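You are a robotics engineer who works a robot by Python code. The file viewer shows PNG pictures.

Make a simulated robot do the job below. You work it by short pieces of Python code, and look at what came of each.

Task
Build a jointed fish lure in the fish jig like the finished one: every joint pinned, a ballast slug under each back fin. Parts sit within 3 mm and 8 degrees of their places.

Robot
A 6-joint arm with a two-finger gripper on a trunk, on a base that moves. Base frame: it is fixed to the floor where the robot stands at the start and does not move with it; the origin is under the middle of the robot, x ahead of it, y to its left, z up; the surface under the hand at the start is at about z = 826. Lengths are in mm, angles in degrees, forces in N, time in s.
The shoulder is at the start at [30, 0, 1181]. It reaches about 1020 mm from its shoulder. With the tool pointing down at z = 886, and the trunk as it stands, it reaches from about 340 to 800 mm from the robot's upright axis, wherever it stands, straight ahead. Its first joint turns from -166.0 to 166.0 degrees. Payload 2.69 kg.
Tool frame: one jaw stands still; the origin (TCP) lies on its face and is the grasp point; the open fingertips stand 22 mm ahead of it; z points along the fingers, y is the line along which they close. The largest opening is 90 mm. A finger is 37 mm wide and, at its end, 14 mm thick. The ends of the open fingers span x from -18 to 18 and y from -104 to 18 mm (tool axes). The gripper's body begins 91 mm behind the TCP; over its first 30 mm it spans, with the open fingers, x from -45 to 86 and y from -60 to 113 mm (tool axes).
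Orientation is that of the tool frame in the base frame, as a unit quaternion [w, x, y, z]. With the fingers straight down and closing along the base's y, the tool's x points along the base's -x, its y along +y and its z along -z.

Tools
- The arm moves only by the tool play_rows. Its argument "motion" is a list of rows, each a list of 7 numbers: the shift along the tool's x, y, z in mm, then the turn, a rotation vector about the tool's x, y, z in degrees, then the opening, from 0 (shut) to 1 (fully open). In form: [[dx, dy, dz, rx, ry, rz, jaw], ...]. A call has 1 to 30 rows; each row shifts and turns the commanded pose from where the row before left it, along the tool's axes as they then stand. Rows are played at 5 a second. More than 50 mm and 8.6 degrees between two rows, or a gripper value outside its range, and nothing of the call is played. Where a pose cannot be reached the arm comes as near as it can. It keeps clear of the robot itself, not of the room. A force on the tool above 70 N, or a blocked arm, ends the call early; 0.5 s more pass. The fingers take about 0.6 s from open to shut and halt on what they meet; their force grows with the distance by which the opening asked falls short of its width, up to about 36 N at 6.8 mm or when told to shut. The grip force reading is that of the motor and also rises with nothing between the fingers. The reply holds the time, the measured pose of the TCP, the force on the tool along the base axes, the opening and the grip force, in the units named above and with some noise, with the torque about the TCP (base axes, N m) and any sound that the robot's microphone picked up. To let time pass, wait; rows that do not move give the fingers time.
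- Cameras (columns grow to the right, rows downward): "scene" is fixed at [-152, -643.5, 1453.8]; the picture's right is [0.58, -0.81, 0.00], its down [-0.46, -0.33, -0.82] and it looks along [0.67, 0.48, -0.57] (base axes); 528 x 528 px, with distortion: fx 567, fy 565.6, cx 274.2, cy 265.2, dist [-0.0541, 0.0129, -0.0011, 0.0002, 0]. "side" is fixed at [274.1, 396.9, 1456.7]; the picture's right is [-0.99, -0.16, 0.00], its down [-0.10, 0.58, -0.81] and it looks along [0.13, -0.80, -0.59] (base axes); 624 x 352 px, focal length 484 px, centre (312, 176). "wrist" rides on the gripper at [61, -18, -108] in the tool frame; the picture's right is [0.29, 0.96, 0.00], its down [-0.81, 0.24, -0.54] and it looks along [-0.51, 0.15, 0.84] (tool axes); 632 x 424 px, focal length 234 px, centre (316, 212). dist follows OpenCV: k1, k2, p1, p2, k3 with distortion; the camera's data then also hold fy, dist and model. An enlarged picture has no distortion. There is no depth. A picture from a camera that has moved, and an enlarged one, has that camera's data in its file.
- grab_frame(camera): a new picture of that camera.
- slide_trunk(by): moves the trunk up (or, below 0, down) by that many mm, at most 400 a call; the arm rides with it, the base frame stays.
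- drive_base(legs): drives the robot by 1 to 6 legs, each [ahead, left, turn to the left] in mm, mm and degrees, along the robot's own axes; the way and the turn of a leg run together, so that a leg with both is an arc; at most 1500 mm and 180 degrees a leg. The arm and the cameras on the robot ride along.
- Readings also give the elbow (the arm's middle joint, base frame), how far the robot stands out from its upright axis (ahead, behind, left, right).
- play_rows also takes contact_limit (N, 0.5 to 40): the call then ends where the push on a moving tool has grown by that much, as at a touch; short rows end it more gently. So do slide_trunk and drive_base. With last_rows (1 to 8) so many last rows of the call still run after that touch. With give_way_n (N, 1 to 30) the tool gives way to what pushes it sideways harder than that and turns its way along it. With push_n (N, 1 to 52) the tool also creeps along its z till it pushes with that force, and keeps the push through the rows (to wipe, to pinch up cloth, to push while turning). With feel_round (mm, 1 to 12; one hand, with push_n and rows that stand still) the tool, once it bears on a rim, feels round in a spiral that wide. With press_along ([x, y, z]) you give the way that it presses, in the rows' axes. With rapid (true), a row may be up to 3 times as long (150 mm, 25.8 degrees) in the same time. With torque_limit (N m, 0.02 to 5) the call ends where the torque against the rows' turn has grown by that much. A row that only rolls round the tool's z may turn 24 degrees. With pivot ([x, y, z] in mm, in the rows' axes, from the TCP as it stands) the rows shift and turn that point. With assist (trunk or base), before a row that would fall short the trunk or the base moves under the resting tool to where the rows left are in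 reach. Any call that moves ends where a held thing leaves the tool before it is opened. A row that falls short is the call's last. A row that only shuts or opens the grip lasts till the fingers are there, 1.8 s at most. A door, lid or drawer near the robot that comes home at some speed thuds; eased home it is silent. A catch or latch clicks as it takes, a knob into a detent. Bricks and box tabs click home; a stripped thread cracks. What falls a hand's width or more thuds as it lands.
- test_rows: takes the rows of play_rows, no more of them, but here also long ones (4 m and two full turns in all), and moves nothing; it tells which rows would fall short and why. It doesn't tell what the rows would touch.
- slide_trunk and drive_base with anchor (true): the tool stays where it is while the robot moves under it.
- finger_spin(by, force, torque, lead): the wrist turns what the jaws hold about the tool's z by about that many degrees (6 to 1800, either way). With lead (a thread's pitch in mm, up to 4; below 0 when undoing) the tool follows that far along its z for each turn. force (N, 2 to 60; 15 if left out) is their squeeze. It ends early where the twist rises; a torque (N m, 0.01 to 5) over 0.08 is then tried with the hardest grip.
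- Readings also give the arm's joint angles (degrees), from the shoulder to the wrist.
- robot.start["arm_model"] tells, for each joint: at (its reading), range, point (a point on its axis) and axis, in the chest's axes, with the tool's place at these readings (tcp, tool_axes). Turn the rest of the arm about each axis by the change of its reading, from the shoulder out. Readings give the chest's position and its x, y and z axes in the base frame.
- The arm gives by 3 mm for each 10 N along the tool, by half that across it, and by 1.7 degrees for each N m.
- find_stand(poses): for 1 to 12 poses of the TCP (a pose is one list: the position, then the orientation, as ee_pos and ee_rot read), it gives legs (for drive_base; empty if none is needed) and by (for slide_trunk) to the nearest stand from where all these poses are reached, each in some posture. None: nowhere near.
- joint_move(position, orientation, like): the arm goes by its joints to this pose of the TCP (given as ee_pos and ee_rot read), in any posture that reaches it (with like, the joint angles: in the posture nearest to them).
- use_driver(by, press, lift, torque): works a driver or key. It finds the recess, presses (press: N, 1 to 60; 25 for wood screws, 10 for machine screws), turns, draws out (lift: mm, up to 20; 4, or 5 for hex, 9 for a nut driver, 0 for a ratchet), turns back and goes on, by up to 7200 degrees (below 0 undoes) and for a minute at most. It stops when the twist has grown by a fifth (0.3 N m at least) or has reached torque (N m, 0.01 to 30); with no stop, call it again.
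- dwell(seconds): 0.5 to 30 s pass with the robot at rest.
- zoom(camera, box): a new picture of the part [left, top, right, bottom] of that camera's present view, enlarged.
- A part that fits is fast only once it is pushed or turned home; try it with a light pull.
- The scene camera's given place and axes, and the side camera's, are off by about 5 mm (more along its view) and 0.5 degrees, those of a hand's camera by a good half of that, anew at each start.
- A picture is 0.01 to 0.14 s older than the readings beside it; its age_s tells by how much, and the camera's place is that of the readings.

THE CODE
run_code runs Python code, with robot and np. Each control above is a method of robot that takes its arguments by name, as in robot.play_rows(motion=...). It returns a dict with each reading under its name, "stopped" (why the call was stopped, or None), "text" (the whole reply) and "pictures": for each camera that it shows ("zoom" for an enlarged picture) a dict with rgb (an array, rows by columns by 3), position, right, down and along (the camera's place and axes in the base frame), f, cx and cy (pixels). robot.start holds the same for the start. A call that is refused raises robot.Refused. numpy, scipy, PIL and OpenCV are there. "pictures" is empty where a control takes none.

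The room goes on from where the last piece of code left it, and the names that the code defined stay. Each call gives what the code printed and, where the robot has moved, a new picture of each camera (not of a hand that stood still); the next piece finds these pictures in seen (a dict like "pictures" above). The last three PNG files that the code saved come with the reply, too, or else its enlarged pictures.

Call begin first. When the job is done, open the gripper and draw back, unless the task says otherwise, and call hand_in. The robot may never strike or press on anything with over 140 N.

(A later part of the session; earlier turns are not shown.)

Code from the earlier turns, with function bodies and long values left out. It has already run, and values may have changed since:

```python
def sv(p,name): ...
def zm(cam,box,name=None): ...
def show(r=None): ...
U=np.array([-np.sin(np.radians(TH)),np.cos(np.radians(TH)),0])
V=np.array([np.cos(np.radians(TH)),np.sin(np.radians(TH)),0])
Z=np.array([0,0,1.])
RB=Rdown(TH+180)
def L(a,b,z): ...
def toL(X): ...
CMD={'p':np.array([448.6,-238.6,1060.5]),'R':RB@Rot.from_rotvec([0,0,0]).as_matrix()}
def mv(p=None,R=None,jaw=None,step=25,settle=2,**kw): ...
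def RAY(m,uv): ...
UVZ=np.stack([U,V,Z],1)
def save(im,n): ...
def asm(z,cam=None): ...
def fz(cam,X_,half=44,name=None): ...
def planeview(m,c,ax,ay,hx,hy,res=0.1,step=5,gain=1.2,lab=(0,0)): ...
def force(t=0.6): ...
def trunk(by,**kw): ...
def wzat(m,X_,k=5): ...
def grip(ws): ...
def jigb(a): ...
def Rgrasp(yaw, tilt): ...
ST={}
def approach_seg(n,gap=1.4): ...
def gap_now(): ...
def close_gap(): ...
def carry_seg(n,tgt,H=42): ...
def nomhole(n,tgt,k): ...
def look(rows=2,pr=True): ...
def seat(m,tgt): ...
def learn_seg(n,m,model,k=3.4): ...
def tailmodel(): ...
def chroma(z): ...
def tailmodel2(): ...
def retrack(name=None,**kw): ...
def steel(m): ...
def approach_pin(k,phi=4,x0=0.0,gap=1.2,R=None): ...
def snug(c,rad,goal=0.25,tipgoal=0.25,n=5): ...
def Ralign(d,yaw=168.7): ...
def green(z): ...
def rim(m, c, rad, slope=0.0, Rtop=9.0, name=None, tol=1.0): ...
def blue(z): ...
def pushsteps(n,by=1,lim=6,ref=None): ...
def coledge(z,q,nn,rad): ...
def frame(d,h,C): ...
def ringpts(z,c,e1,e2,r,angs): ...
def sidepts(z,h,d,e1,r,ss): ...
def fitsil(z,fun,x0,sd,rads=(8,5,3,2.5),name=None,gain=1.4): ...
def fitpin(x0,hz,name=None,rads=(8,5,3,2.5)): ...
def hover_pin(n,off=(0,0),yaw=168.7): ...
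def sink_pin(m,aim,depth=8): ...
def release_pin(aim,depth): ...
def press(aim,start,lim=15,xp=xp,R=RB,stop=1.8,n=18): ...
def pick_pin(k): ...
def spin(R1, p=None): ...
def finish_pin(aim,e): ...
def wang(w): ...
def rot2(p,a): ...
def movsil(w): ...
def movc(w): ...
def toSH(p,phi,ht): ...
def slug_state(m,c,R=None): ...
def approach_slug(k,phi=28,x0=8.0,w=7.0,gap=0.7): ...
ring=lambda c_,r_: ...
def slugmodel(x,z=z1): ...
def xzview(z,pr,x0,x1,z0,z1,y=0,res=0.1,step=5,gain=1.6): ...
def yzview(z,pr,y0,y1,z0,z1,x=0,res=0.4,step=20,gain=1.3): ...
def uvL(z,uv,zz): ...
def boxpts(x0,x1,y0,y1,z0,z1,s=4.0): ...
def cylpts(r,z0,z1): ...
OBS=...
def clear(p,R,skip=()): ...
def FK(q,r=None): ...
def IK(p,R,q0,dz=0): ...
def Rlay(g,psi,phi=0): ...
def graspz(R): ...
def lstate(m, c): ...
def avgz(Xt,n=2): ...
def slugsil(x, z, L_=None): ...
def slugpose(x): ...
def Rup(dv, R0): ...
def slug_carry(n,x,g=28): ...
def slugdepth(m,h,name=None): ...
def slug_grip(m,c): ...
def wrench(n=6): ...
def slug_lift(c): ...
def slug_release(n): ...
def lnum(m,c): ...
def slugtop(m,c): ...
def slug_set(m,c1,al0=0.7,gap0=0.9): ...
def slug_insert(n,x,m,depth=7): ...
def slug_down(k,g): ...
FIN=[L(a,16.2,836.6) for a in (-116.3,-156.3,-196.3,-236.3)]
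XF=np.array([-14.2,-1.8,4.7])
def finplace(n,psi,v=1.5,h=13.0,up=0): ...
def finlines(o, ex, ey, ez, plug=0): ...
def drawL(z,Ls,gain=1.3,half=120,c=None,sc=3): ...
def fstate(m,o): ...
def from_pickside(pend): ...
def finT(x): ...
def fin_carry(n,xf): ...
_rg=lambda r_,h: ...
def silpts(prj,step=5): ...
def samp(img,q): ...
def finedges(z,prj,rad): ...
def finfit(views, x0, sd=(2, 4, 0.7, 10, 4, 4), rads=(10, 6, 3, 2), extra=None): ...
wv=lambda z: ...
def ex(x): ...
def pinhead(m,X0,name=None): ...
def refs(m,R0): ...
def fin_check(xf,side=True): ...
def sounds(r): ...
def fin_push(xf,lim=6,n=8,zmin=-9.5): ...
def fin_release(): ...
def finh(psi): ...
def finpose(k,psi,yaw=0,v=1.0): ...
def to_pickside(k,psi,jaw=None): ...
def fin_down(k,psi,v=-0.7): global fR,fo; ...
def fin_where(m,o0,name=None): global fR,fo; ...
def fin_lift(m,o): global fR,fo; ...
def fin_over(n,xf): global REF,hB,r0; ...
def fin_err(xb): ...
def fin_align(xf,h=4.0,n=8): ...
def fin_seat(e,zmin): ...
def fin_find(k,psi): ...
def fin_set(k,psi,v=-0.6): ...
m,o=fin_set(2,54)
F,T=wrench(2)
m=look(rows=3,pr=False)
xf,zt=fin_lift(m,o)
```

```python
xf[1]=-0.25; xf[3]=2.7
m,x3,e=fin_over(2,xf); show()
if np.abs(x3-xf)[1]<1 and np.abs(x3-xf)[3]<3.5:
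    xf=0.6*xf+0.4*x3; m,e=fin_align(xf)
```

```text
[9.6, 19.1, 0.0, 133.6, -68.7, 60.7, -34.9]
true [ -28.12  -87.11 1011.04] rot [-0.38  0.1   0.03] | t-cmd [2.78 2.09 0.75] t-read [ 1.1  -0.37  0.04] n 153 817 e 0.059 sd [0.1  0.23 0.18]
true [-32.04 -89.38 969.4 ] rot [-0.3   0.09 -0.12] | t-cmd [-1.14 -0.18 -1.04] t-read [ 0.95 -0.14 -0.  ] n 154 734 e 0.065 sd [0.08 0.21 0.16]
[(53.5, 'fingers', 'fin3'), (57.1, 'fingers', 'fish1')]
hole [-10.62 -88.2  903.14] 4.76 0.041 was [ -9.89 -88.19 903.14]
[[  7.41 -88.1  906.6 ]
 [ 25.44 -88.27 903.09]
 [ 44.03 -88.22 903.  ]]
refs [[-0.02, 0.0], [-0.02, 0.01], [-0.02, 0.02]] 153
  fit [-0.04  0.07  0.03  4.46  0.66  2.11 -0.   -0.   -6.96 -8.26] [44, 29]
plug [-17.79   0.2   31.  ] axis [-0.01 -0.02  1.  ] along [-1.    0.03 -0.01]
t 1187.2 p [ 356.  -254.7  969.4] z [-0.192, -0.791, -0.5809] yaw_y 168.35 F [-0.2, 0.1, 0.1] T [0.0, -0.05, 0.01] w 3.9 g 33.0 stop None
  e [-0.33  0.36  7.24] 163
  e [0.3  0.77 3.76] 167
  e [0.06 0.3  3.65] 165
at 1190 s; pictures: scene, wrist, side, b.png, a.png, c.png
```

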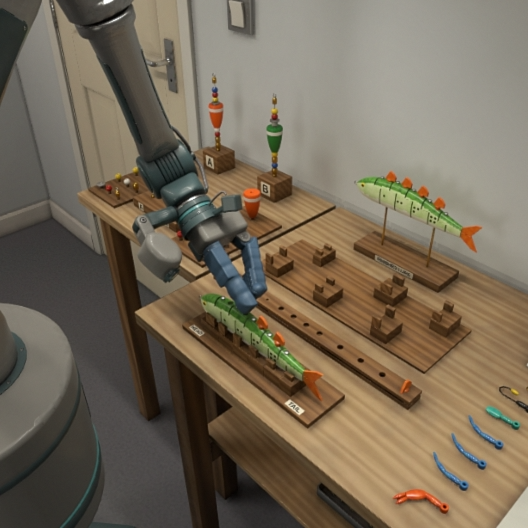

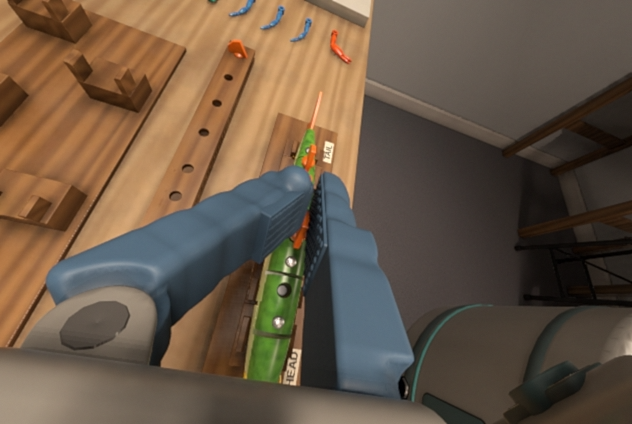

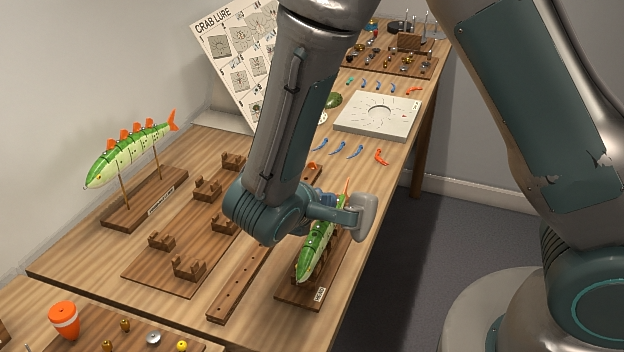

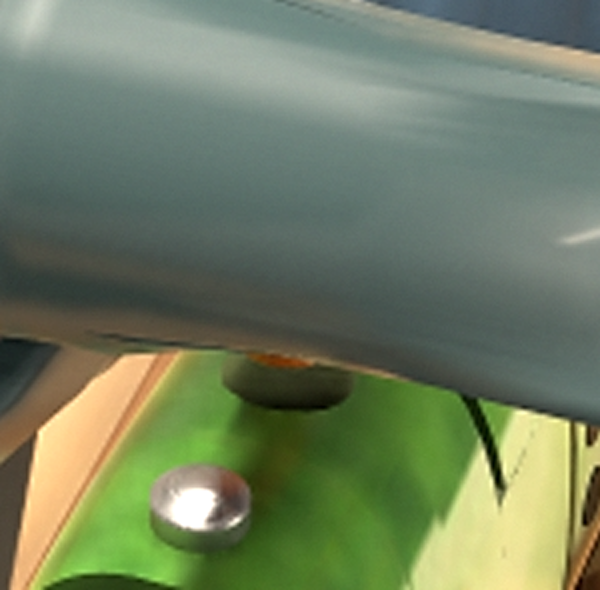

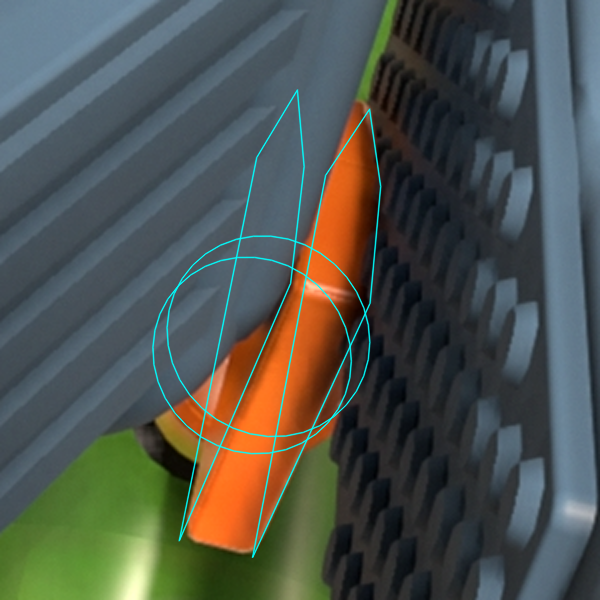

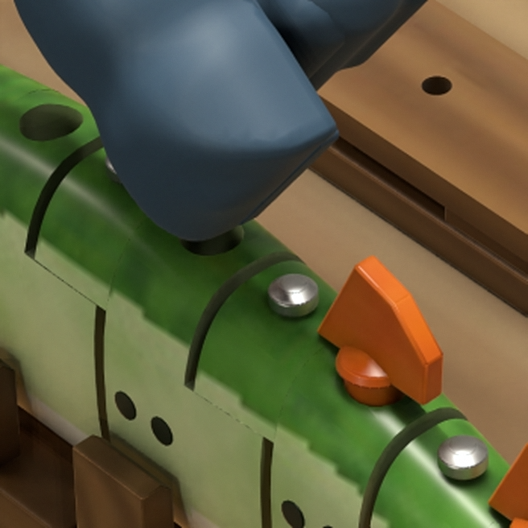

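```python
m=fin_seat(e,-9.5)
```

```text
[-0.31  0.47  0.6 ] [-0.56  0.16 -2.13] []
[0.67 0.78 0.  ] [-0.31  0.16 -2.98] 3.9 33.1 []
[-0.37  0.69 -0.4 ] [-0.52 -0.09 -4.1 ] 3.9 33.1 []
[ 0.28  0.35 -0.1 ] [-0.08  0.15 -5.35] 3.9 32.8 []
[-0.27  0.16  0.  ] [-0.34 -0.01 -6.62] 3.9 33.4 []
[ 0.16 -0.24  0.  ] [-0.34  0.01 -6.61] 3.9 33.1 []
[-0.39  0.59  1.9 ] [-0.18  0.07 -7.54] 3.9 33.4 ['heard: snap']
[-0.43  0.39  8.1 ] [-0.11 -0.09 -7.55] 3.9 33.0 []
at 1200 s; pictures: scene, wrist, side, b.png, a.png, c.png
```

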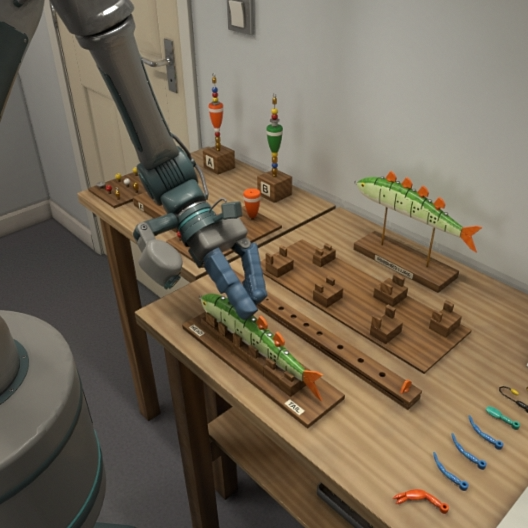

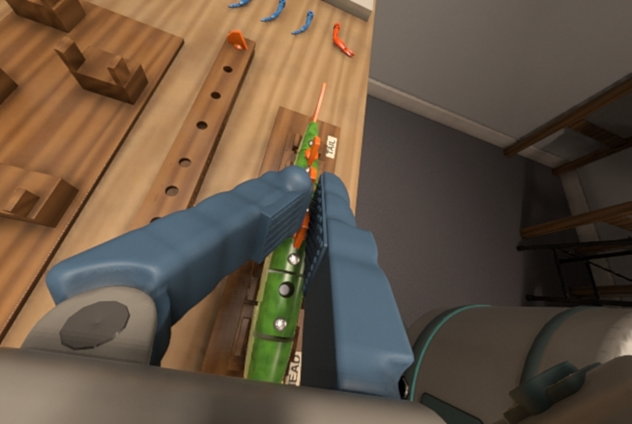

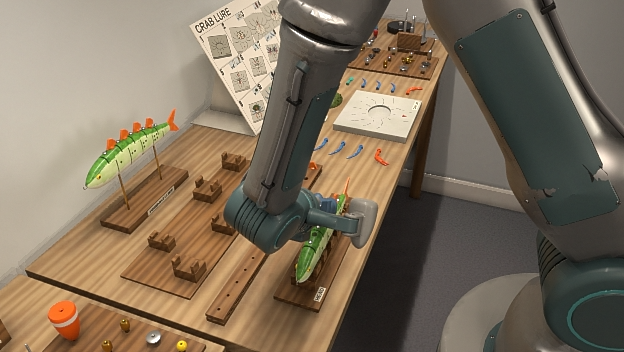

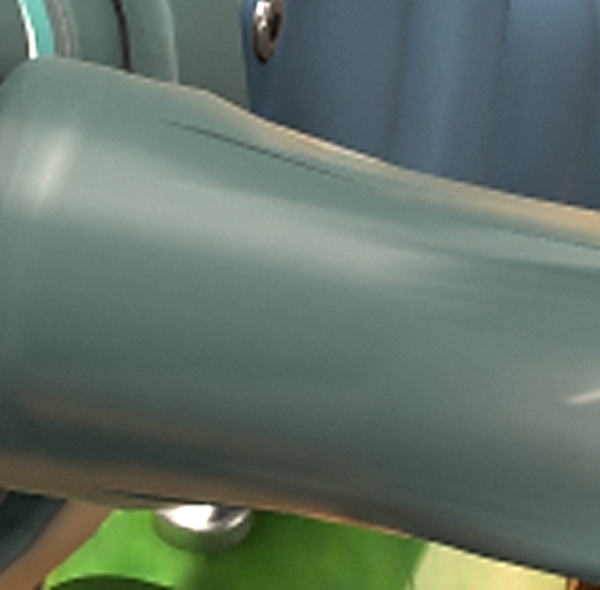

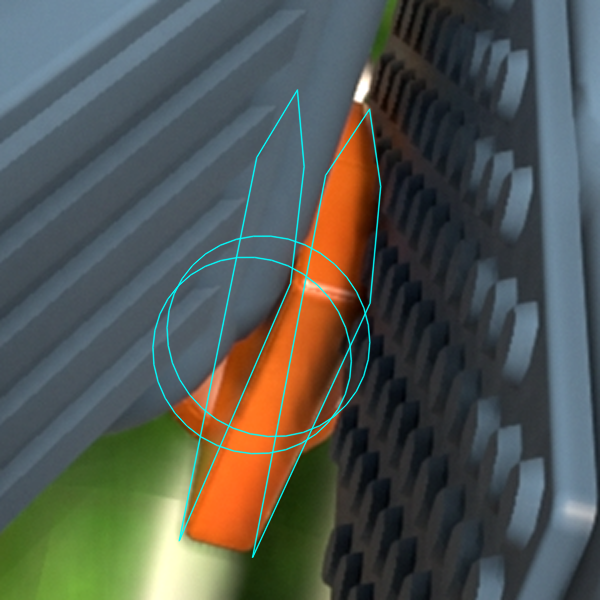

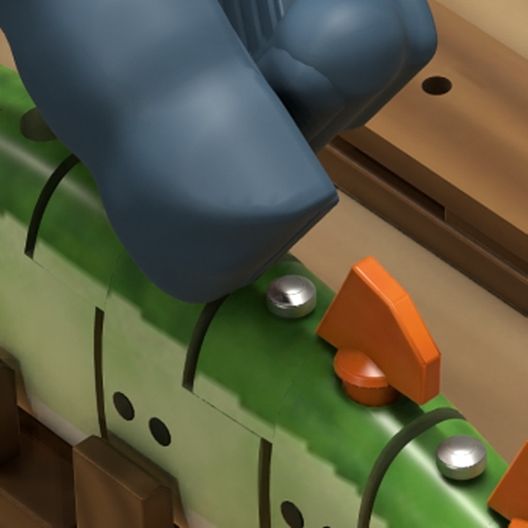

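```python
trunk(1); fin_release(); OBS['fin2']=(-22,2,-92,-85,900,924); FIN[3]=L(-242.2,16.1,836.6)
m=to_pickside(3,54,jaw=11/90); m=fin_find(3,54)
```

```text
grip w 10.3 g 0.0 F [-0.2  -0.47 -0.9 ]
[]
[]
[65.5, 34.1, 0.0, 114.2, 98.0, 41.7, 40.0]
true [-246.16   22.57  962.48] rot [ 0.34 -0.12 -0.07] | t-cmd [-1.31  0.93 -0.33] t-read [ 0.45 -0.94 -0.62] n 220 504 e 0.111 sd [0.07 0.09 0.2 ]
true [-247.14   20.3   884.3 ] rot [ 0.52 -0.03 -0.03] | t-cmd [ 0.06 -0.34 -0.51] t-read [-0.54 -0.76 -0.9 ] n 91 239 e 0.094 sd [0.17 0.12 0.39]
  fit [ 0.01 -0.12 -0.    0.01 -0.07  0.74 -0.    0.  ] [84]
fin at [-242.32   16.11  836.6 ]
[(15.0, 'housing', 'fish7'), (21.7, 'unit', 'crab'), (32.3, 'fingers', 'fish7')]
at 1228 s; pictures: scene, wrist, side, a.png
```

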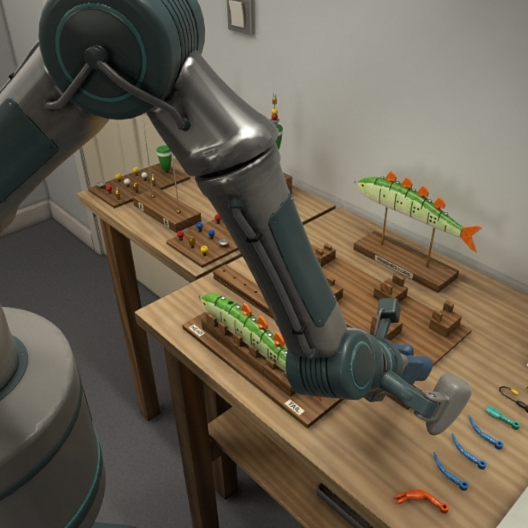

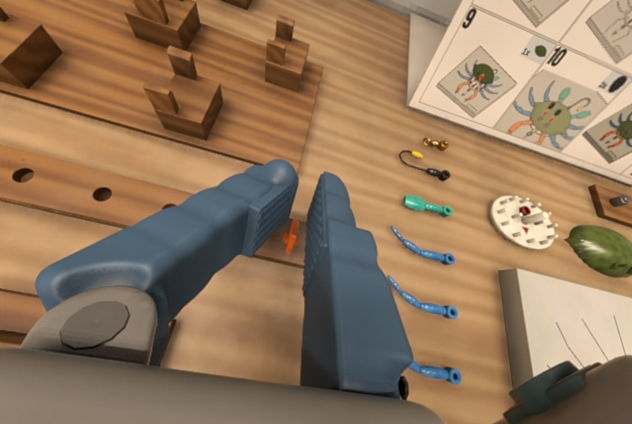

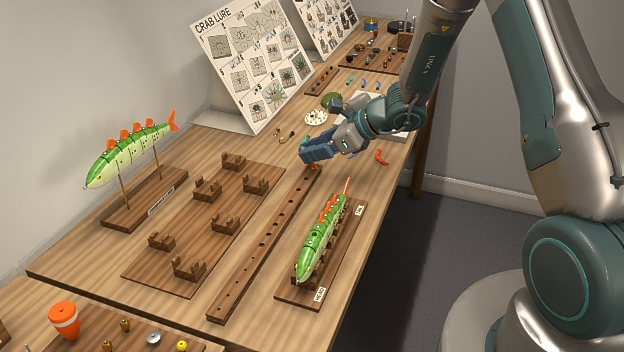

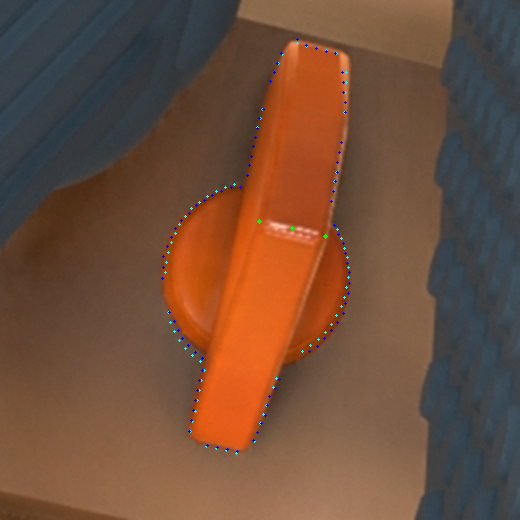

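```python
mv(CMD['p']-Z*6,contact_limit=4); m,o=fin_set(3,54); F,T=wrench(2); print(F@UVZ,T@UVZ)
```

```text
fit [-0.17 -0.17  0.01 -0.07 -0.    0.45  0.   -0.  ] [85]
[-0.43 -0.63 -0.4 ] v -0.69 y -4.14 h 27.97 91
  fit [-0.21 -0.38  0.   -0.13  0.01  0.49  0.   -0.  ] [85]
[ 0.02 -0.41  0.  ] v -0.81 y -3.61 h 22.97 85
  fit [-0.08 -0.21  0.    0.09  0.24  0.33 -0.    0.  ] [87]
[-0.43 -0.63 -0.6 ] v 0.07 y -3.88 h 17.81 72
  fit [ 0.01  0.    0.    0.05  0.17  0.32 -0.    0.  ] [89]
[-0.33 -0.65 -0.4 ] v -0.69 y -3.73 h 13.16 64
  fit [ 0.03 -0.04 -0.   -0.21  0.13  0.09  0.    0.  ] [76]
[-0.22 -0.06 -0.2 ] v -0.20 y -2.73 h 13.01 65
  fit [-0.26 -0.56  0.01 -0.12  0.19  0.34  0.   -0.  ] [84]
[-0.51  2.04  1.7 ] v -1.13 y -3.09 h 13.06 67
  fit [-0.24 -0.53  0.   -0.15  0.16  0.24  0.    0.  ] [82]
[ 0.53 -0.92  5.2 ] v -1.06 y -3.14 h 12.71 67
[ 0.16 -0.75  4.8 ] [-0.02  0.    0.01]
at 1239 s; pictures: scene, wrist, side, a.png
```

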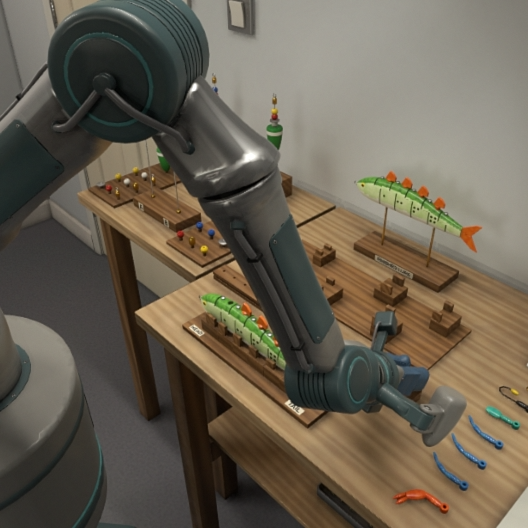

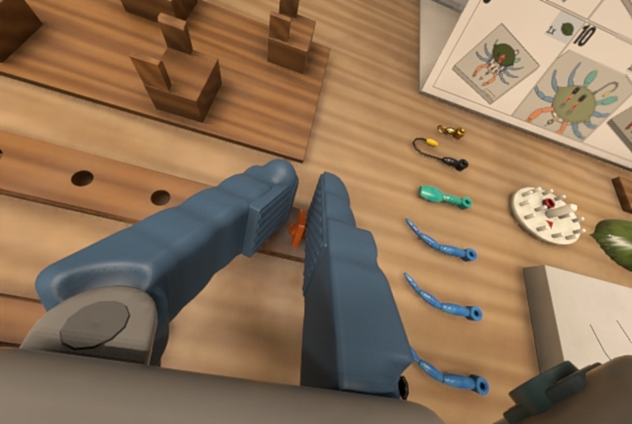

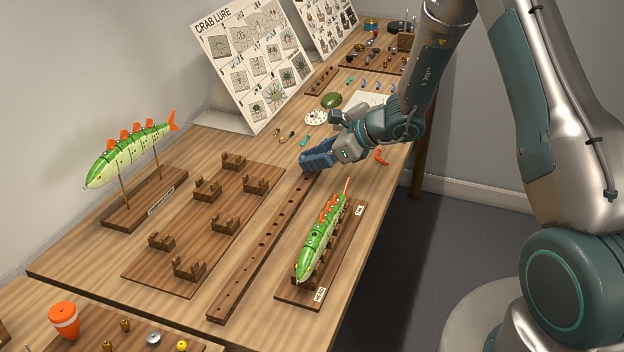

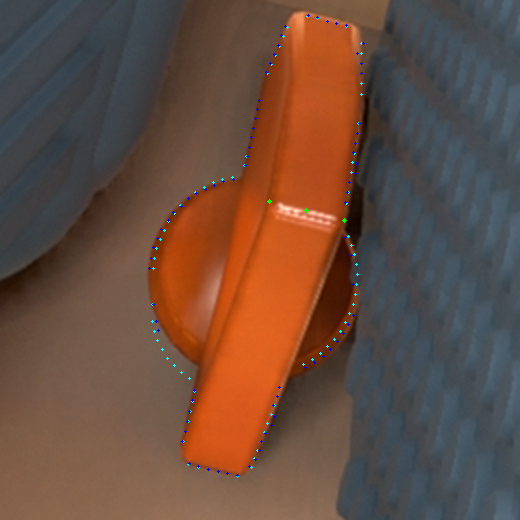

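```python
trunk(1); r=grip([6.5,2.0]); m=look(rows=3,pr=False); print(force(),'v %.2f y %.2f h %.2f'%fstate(m,o))
xf,zt=fin_lift(m,o)
```

```text
grip w 4.0 g 34.0 F [-0.2  -0.98  2.7 ]
[-0.59  0.12  2.5 ] v -1.14 y -3.05 h 12.95
[-0.08 -0.39 -0.3 ] 4.0 33.4
  fit [-0.64 -0.81 -0.    2.81  0.02 -0.68 -0.    0.  ] [42]
at 1245 s; pictures: scene, wrist, side, a.png, b.png
```

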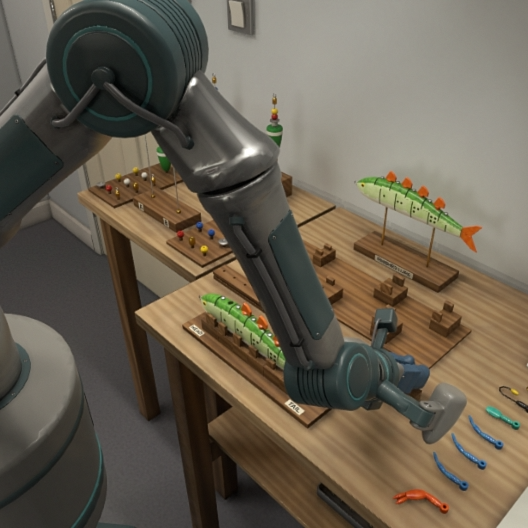

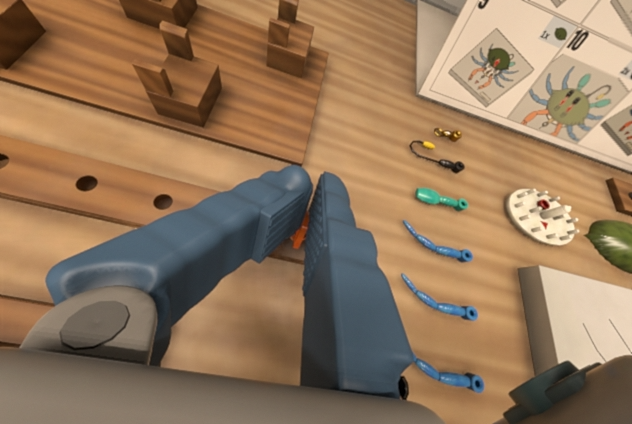

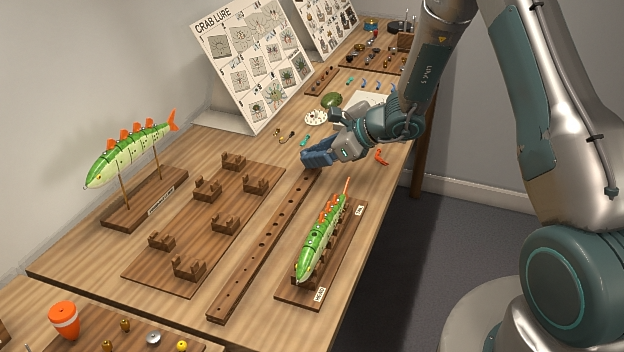

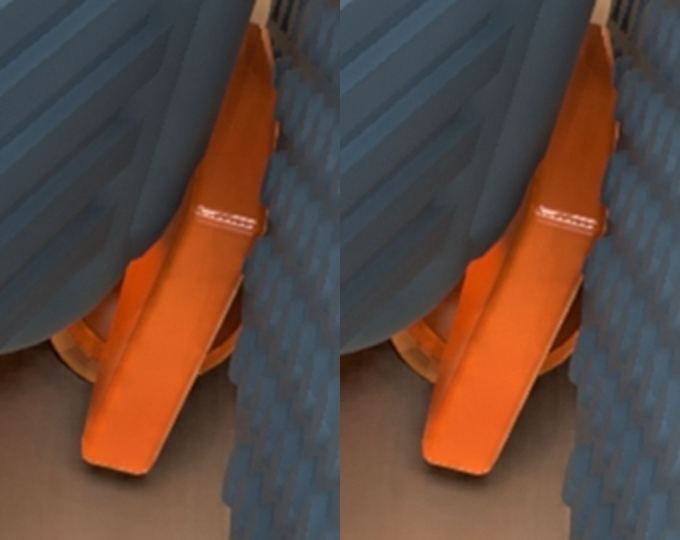

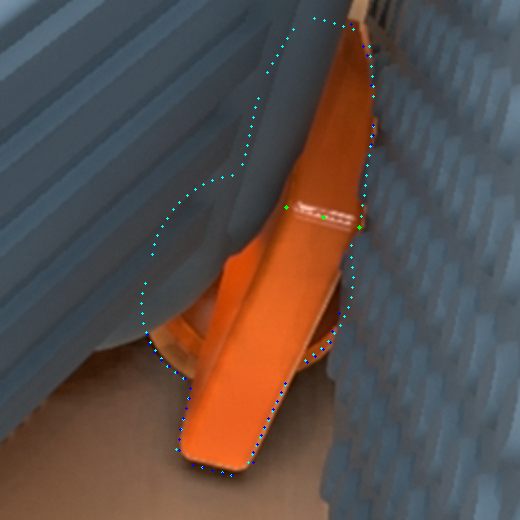

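```python
m,x3,e=fin_over(1,xf); show()
if np.abs(x3-xf)[1]<1 and np.abs(x3-xf)[3]<3.5:
    xf=0.75*xf+0.25*x3; m,e=fin_align(xf)
```

```text
[4.3, 19.7, 0.0, 133.2, -64.8, 62.3, -34.0]
true [   7.47  -85.74 1010.35] rot [-0.47 -0.25  0.22] | t-cmd [ 2.62  3.28 -0.49] t-read [ 1.55  0.74 -0.15] n 216 900 e 0.053 sd [0.09 0.18 0.15]
true [  4.21 -89.77 971.17] rot [-0.24 -0.    0.11] | t-cmd [-0.65 -0.76  0.24] t-read [ 1.26  0.8  -0.73] n 210 898 e 0.083 sd [0.08 0.14 0.15]
[(52.8, 'fingers', 'fin2'), (59.0, 'fingers', 'fish1')]
hole [ 25.53 -88.19 903.09] 4.74 0.021 was [ 25.88 -88.18 903.09]
[[ 44.23 -88.16 903.  ]]
refs [[-0.0, -0.01]] 211
  fit [ -0.23  -0.6   -0.01   4.62   0.14   2.1    0.    -0.    -8.49 -12.26] [42, 20]
plug [-17.61  -0.29  32.23] axis [-0.01 -0.03  1.  ] along [-1.    0.04 -0.  ]
t 1265.5 p [ 361.8 -219.2  971.9] z [-0.1873, -0.7873, -0.5875] yaw_y 168.76 F [-0.5, 0.1, 0.4] T [0.0, 0.01, 0.01] w 4.0 g 33.3 stop None
  e [0.04 0.48 7.17] 199
  e [-0.    0.45  7.18] 200
  e [-0.01  0.45  7.16] 201
  e [-0.12  0.06  3.56] 193
at 1269 s; pictures: scene, wrist, side, b.png, a.png, c.png
```

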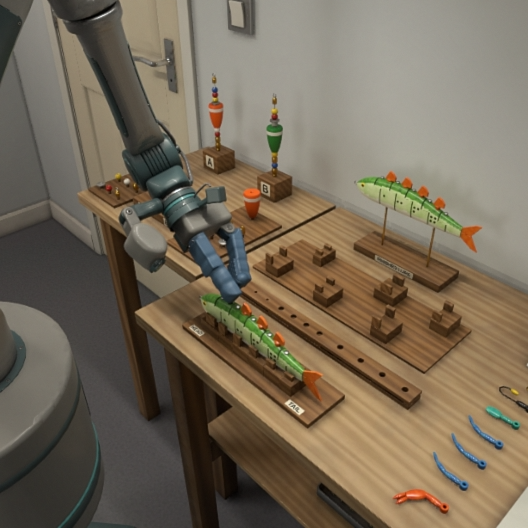

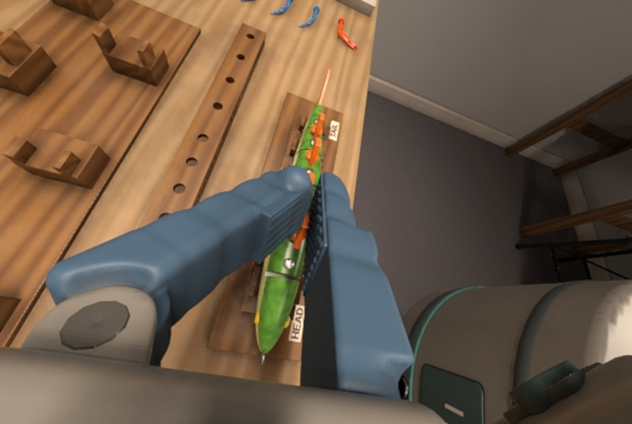

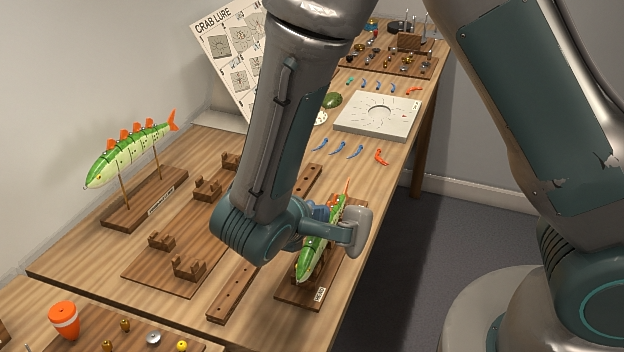

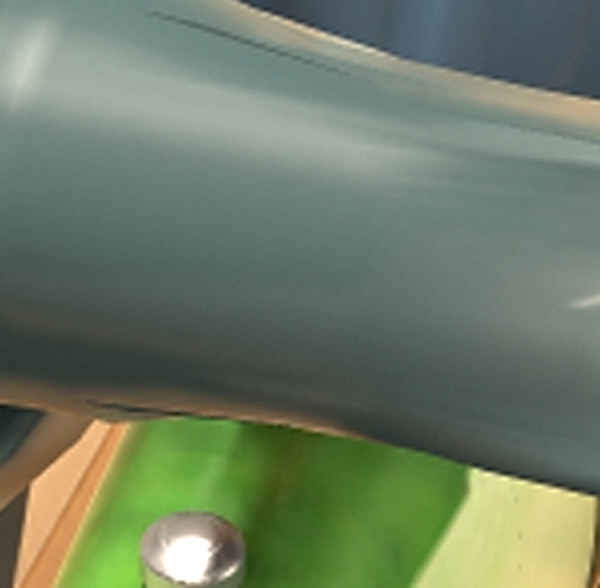

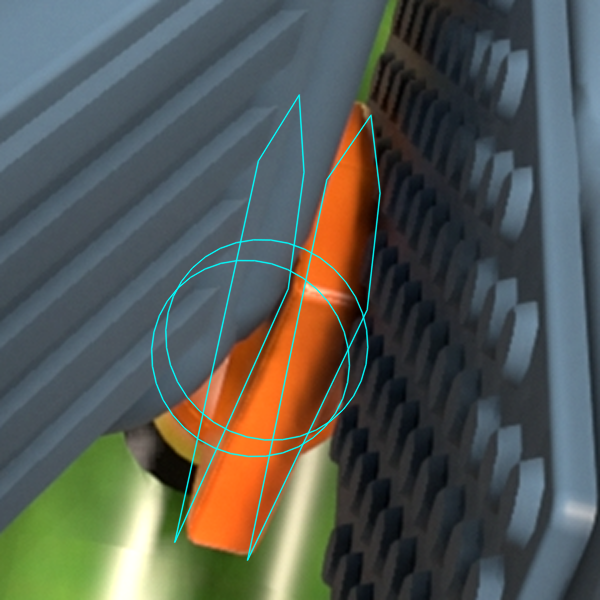

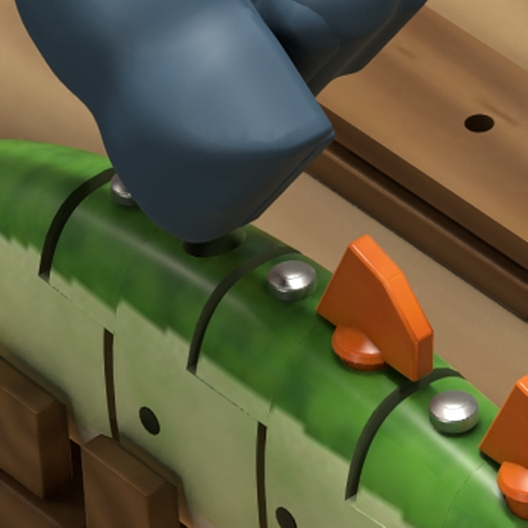

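```python
mv(CMD['p']+U*0.4+V*0.15,settle=1); m,e=fin_err(ST['xb']); print(e)
if np.abs(e[:2]-[0.3,0.2]).max()<0.55 and np.abs(e[:2]).max()<0.75: m=fin_seat(e,-9.8)
```

```text
[-0.07 -0.07  3.72]
[-0.29  0.06  0.  ] [ 0.01  0.5  -2.23] []
[-0.39  0.08  0.  ] [-0.06  0.05 -3.34] 4.0 33.8 []
[-0.12  0.43  0.1 ] [ 0.23  0.23 -4.22] 4.0 33.2 []
[ 0.1  -0.02  0.1 ] [-0.35  0.55 -5.32] 4.0 33.1 []
[ 0.22 -0.45  0.  ] [-0.37  0.11 -6.24] 4.0 33.4 []
[ 0.26  0.25 -0.3 ] [ 0.03  0.06 -6.92] 4.0 33.3 []
[-0.43  0.39 -2.  ] [-0.31  0.25 -8.  ] 4.0 33.4 ['heard: snap']
[0.02 0.1  3.3 ] [-0.24  0.2  -8.12] 4.0 33.0 []
[-0.8   0.06  6.9 ] [-0.24  0.16 -8.27] 4.0 33.1 []
at 1281 s; pictures: scene, wrist, side, b.png, a.png, c.png
```

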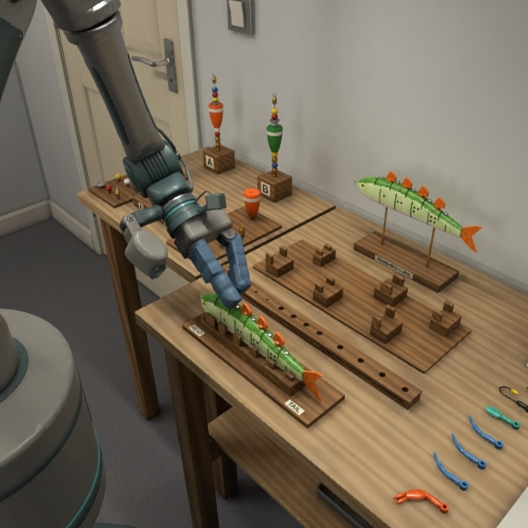

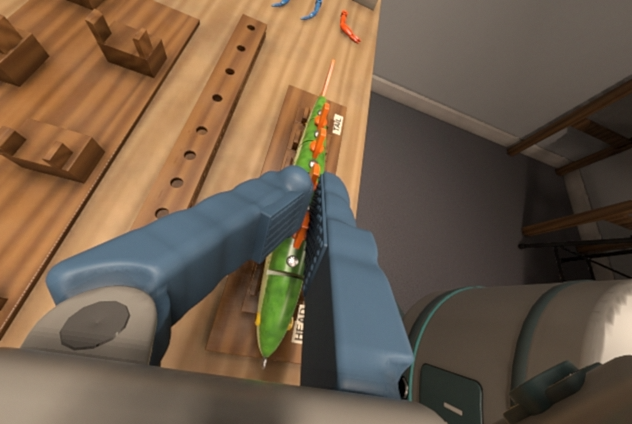

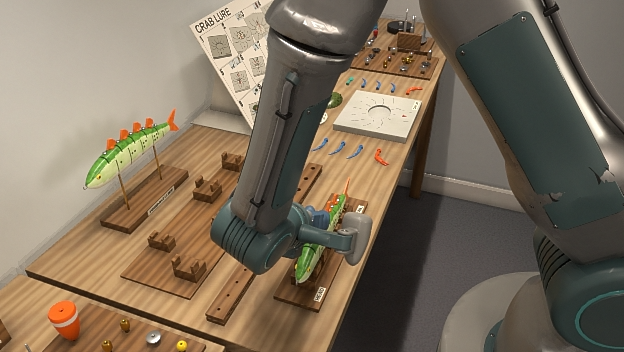

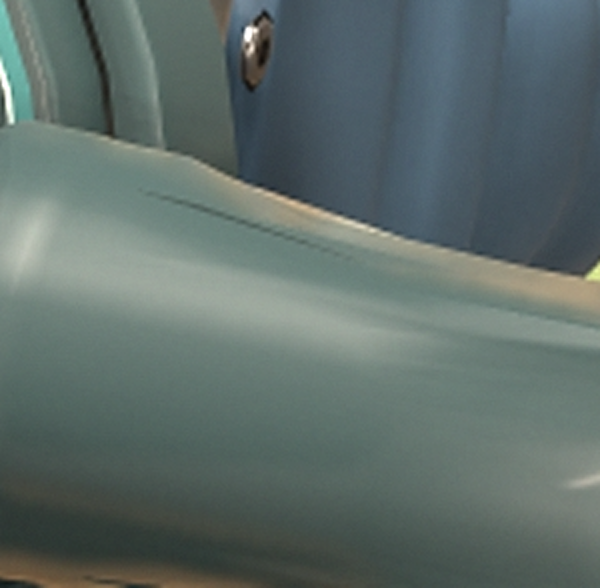

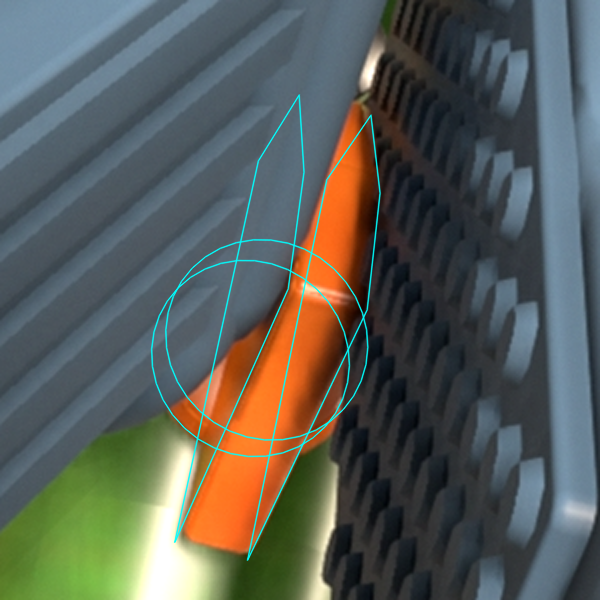

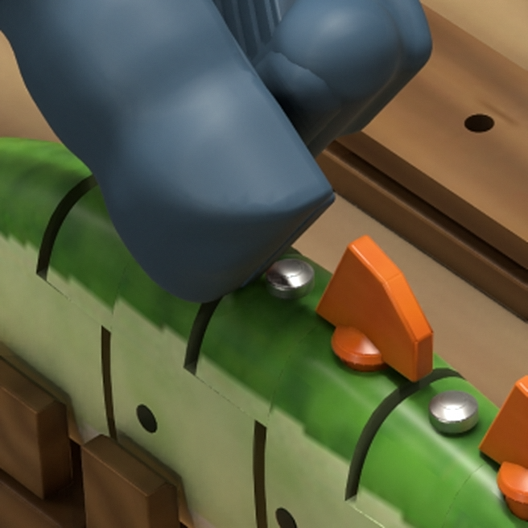

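```python
trunk(1); fin_release(); mv(CMD['p']+Z*50,settle=0); r=mv(L(60,80,1080),RB,jaw=45/90); show(); print(r['joint angles'],r['chest position'])
zA=fz('scene',L(-30,-88,885),half=72,name='a.png'); zB=zm('scene',[350,140,490,280],'b.png'); zC=fz('side',L(-30,-88,885),half=80,name='c.png')
```

```text
grip w 10.0 g 0.1 F [ 0.63 -0.94  0.1 ]
[]
[]
t 1291.0 p [ 540.9 -197.8 1077.4] z [-0.0038, 0.0046, -1.0] yaw_y 168.88 F [-1.0, 0.4, -0.2] T [-0.04, -0.01, -0.01] w 44.6 g 0.0 stop None
[21.2, 23.6, 0.0, 95.4, 0.2, 61.0, -100.1] [3.1, -1.5, 1108.8]
at 1291 s; pictures: scene, wrist, side, a.png, b.png, c.png
```

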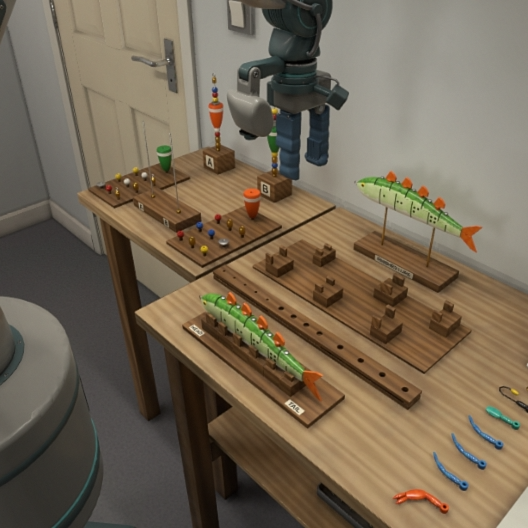

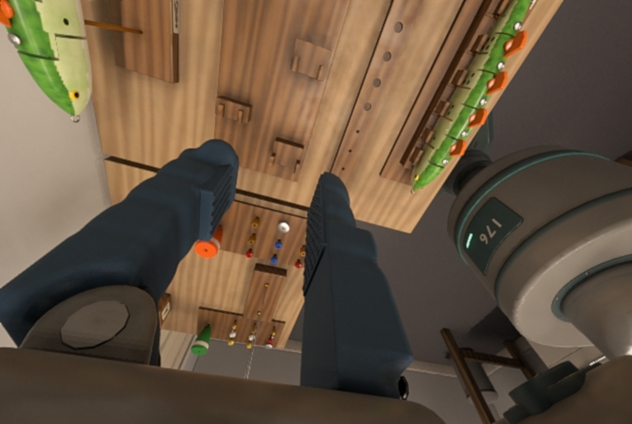

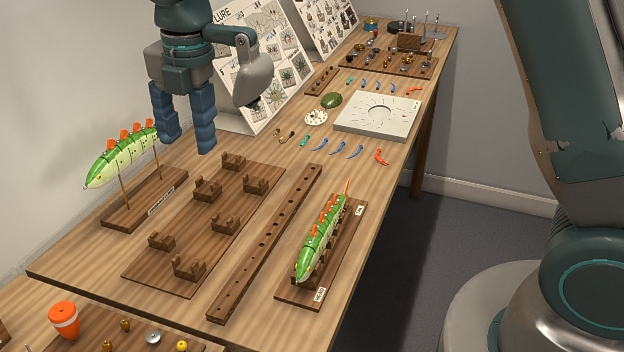

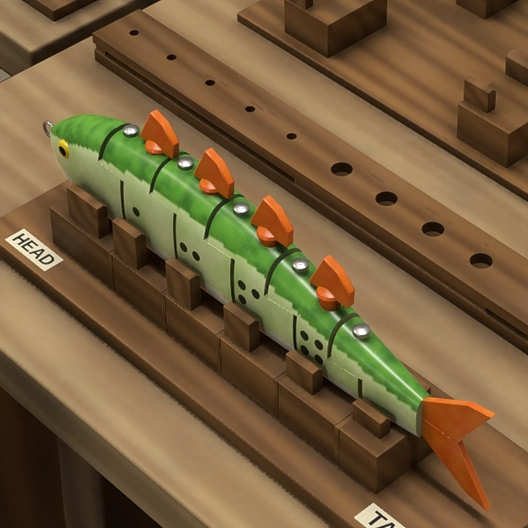

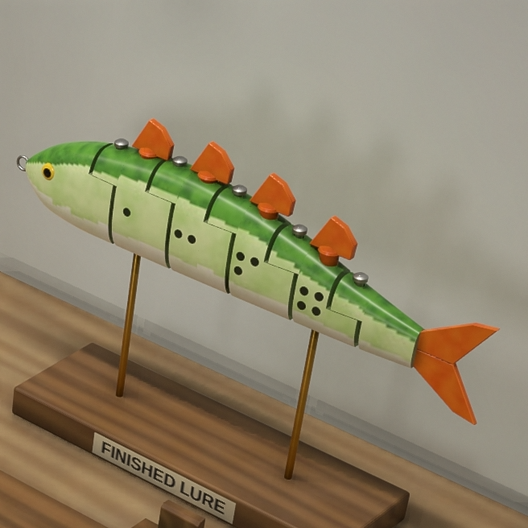

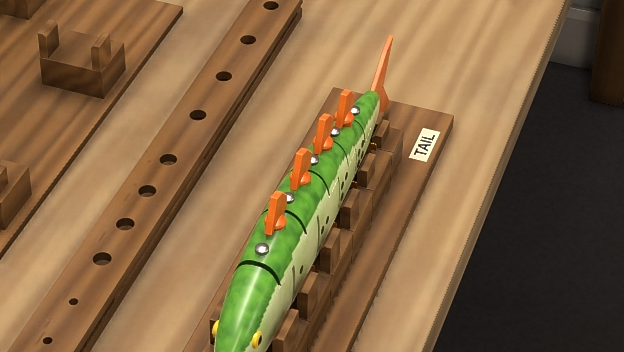

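```python
mv(L(35,30,1000),RB,jaw=60/90,settle=0); mv(L(35,30,915),RB,contact_limit=6); m=look(); print(toL(m['C']))
MYv=[wzat(m,L(a,-88.5,z_),k=5) for a,z_ in ((30,905),(-28,903),(-85,890))]; mM=m
save(np.vstack([planeview(z_,L(a,-88.5,zc),-U,Z,36,19,res=0.08,step=5,gain=1.25,lab=(-a,zc-900)) for z_,(a,zc) in zip(MYv,((28,908),(-28,905),(-84,893)))]),'a.png')
# the finished lure: head pin and tail pin from the two fixed cameras
sv(zm('side',[70,95,190,195]),'b.png')
```

```text
true [ 33.94  29.22 912.9 ] rot [-0.29 -0.19 -0.17] | t-cmd [-1.06 -0.78 -2.1 ] t-read [-0.03 -0.14  0.1 ] n 452 900 e 0.071 sd [0.04 0.08 0.03]
[ -33.73   48.03 1022.17]
at 1297 s; pictures: scene, wrist, side, a.png, b.png
```

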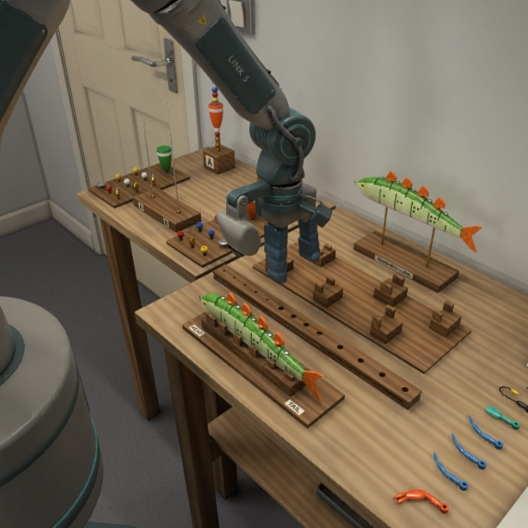

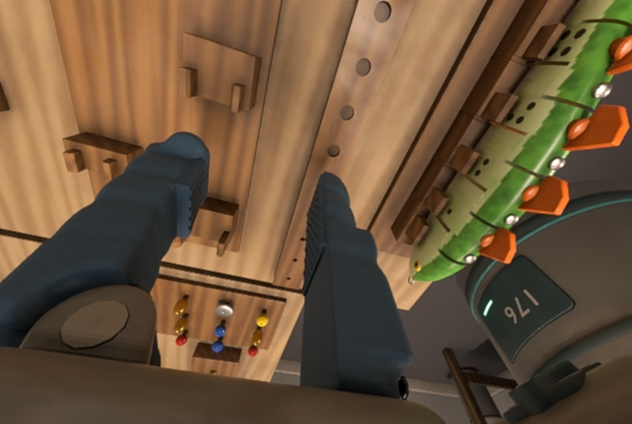

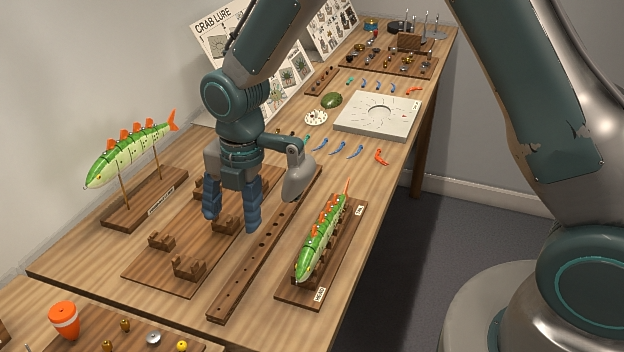

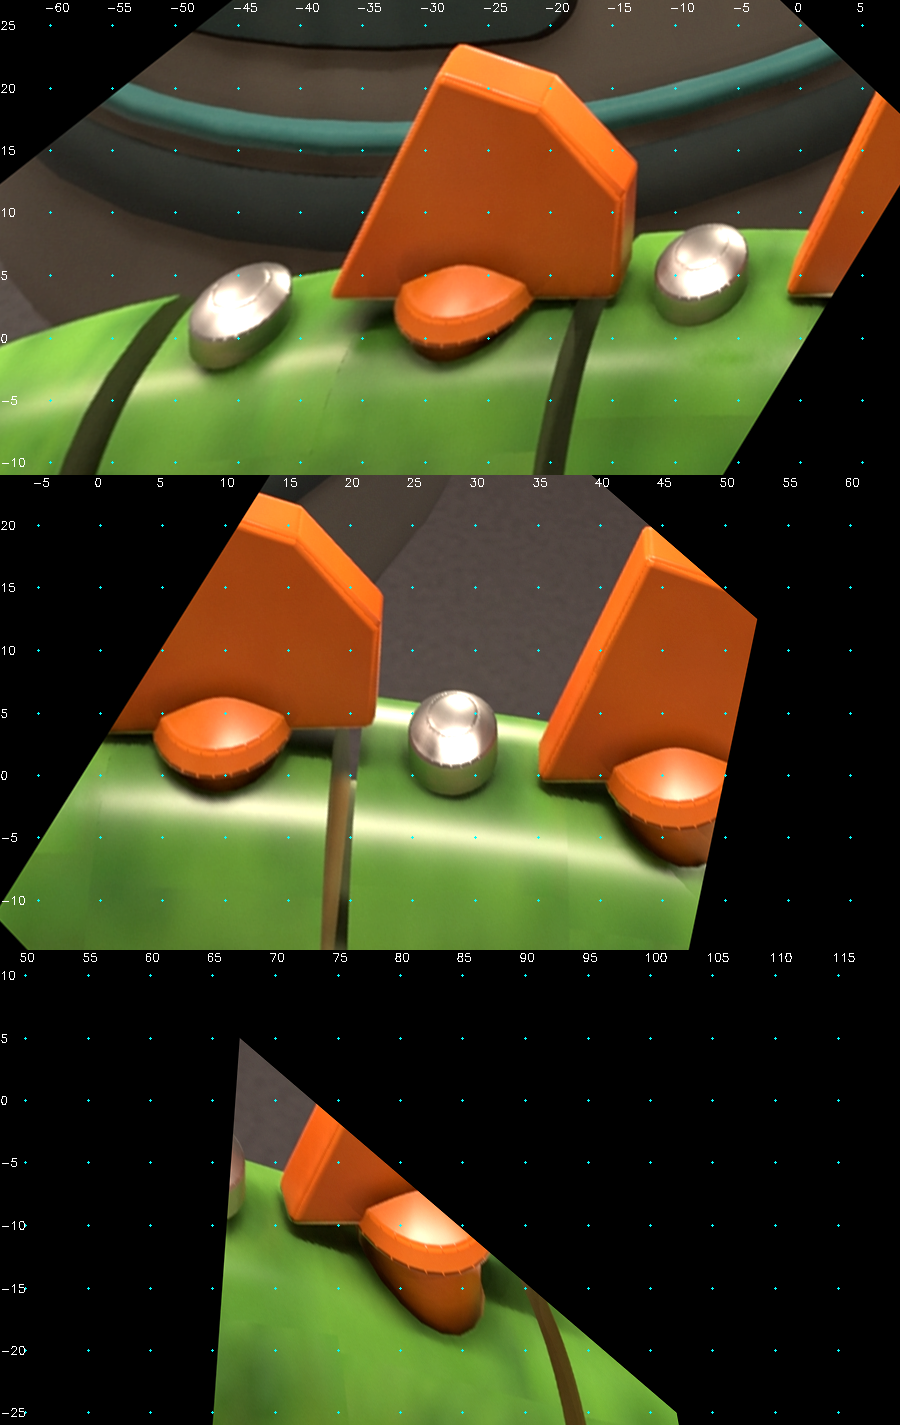

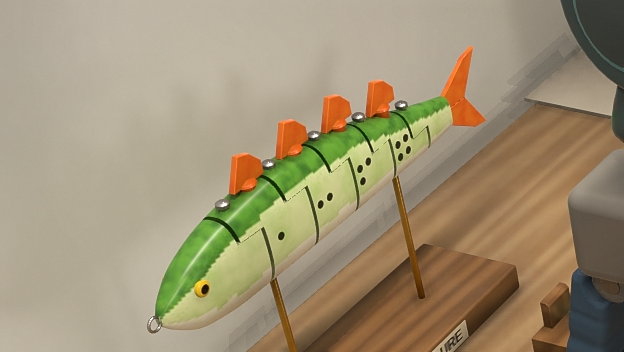

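```python
mv(L(15,50,930),RB,jaw=10/90); mv(L(15,50,902),Rgrasp(0,30),contact_limit=6); mM=look(rows=3); print(toL(mM['C']),clear(mM['p'],mM['R'])[:2])
def sideimg(m,c0,sgn,b):
    # c0: place of the middle pin's head; three strips of the fish's mid-plane, head to the left
    out=[]
    for da,dz in ((54,0),(0,0),(-54,-12)):
        X_=c0+U*da+Z*dz; z_=wzat(m,X_,k=4); out.append(planeview(z_,X_+Z*3,-U,Z,27,22,res=0.12,step=5,gain=1.2,lab=(-da,dz+3)))
    return np.hstack(out)
imM=sideimg(mM,L(-28.3,-88.8,903.6),1,0); save(imM,'a.png')
zB=asm(zm('scene',[350,140,490,280]),'scene'); zD=asm(zm('side',[70,95,190,195]),'side')
def tri(ms,uvs):
    A=np.zeros((3,3));b=np.zeros(3)
    for m_,uv in zip(ms,uvs): d=RAY(m_,np.array(uv,float)); M_=np.eye(3)-np.outer(d,d); A+=M_; b+=M_@m_['C']
    return np.linalg.solve(A,b)
FP=[tri([zB,zD],uv) for uv in (((121,143),(222,205)),((239,190),(314,135)),((361,277),(401,105)))]; print(toL(np.array(FP)))
```

```text
true [ 15.32  52.29 902.01] rot [ 0.23 -0.2   0.28] | t-cmd [0.32 2.29 0.01] t-read [0.57 1.91 0.61] n 334 860 e 0.101 sd [0.05 0.11 0.17]
[-52.38 122.08 988.14] [(39.5, 'fingers', 'midposts'), (53.5, 'fingers', 'mid')]
[[  40.28  307.2   979.45]
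 [ -32.17  306.44  980.26]
 [-104.25  306.56  960.61]]
at 1300 s; pictures: scene, wrist, side, a.png
```

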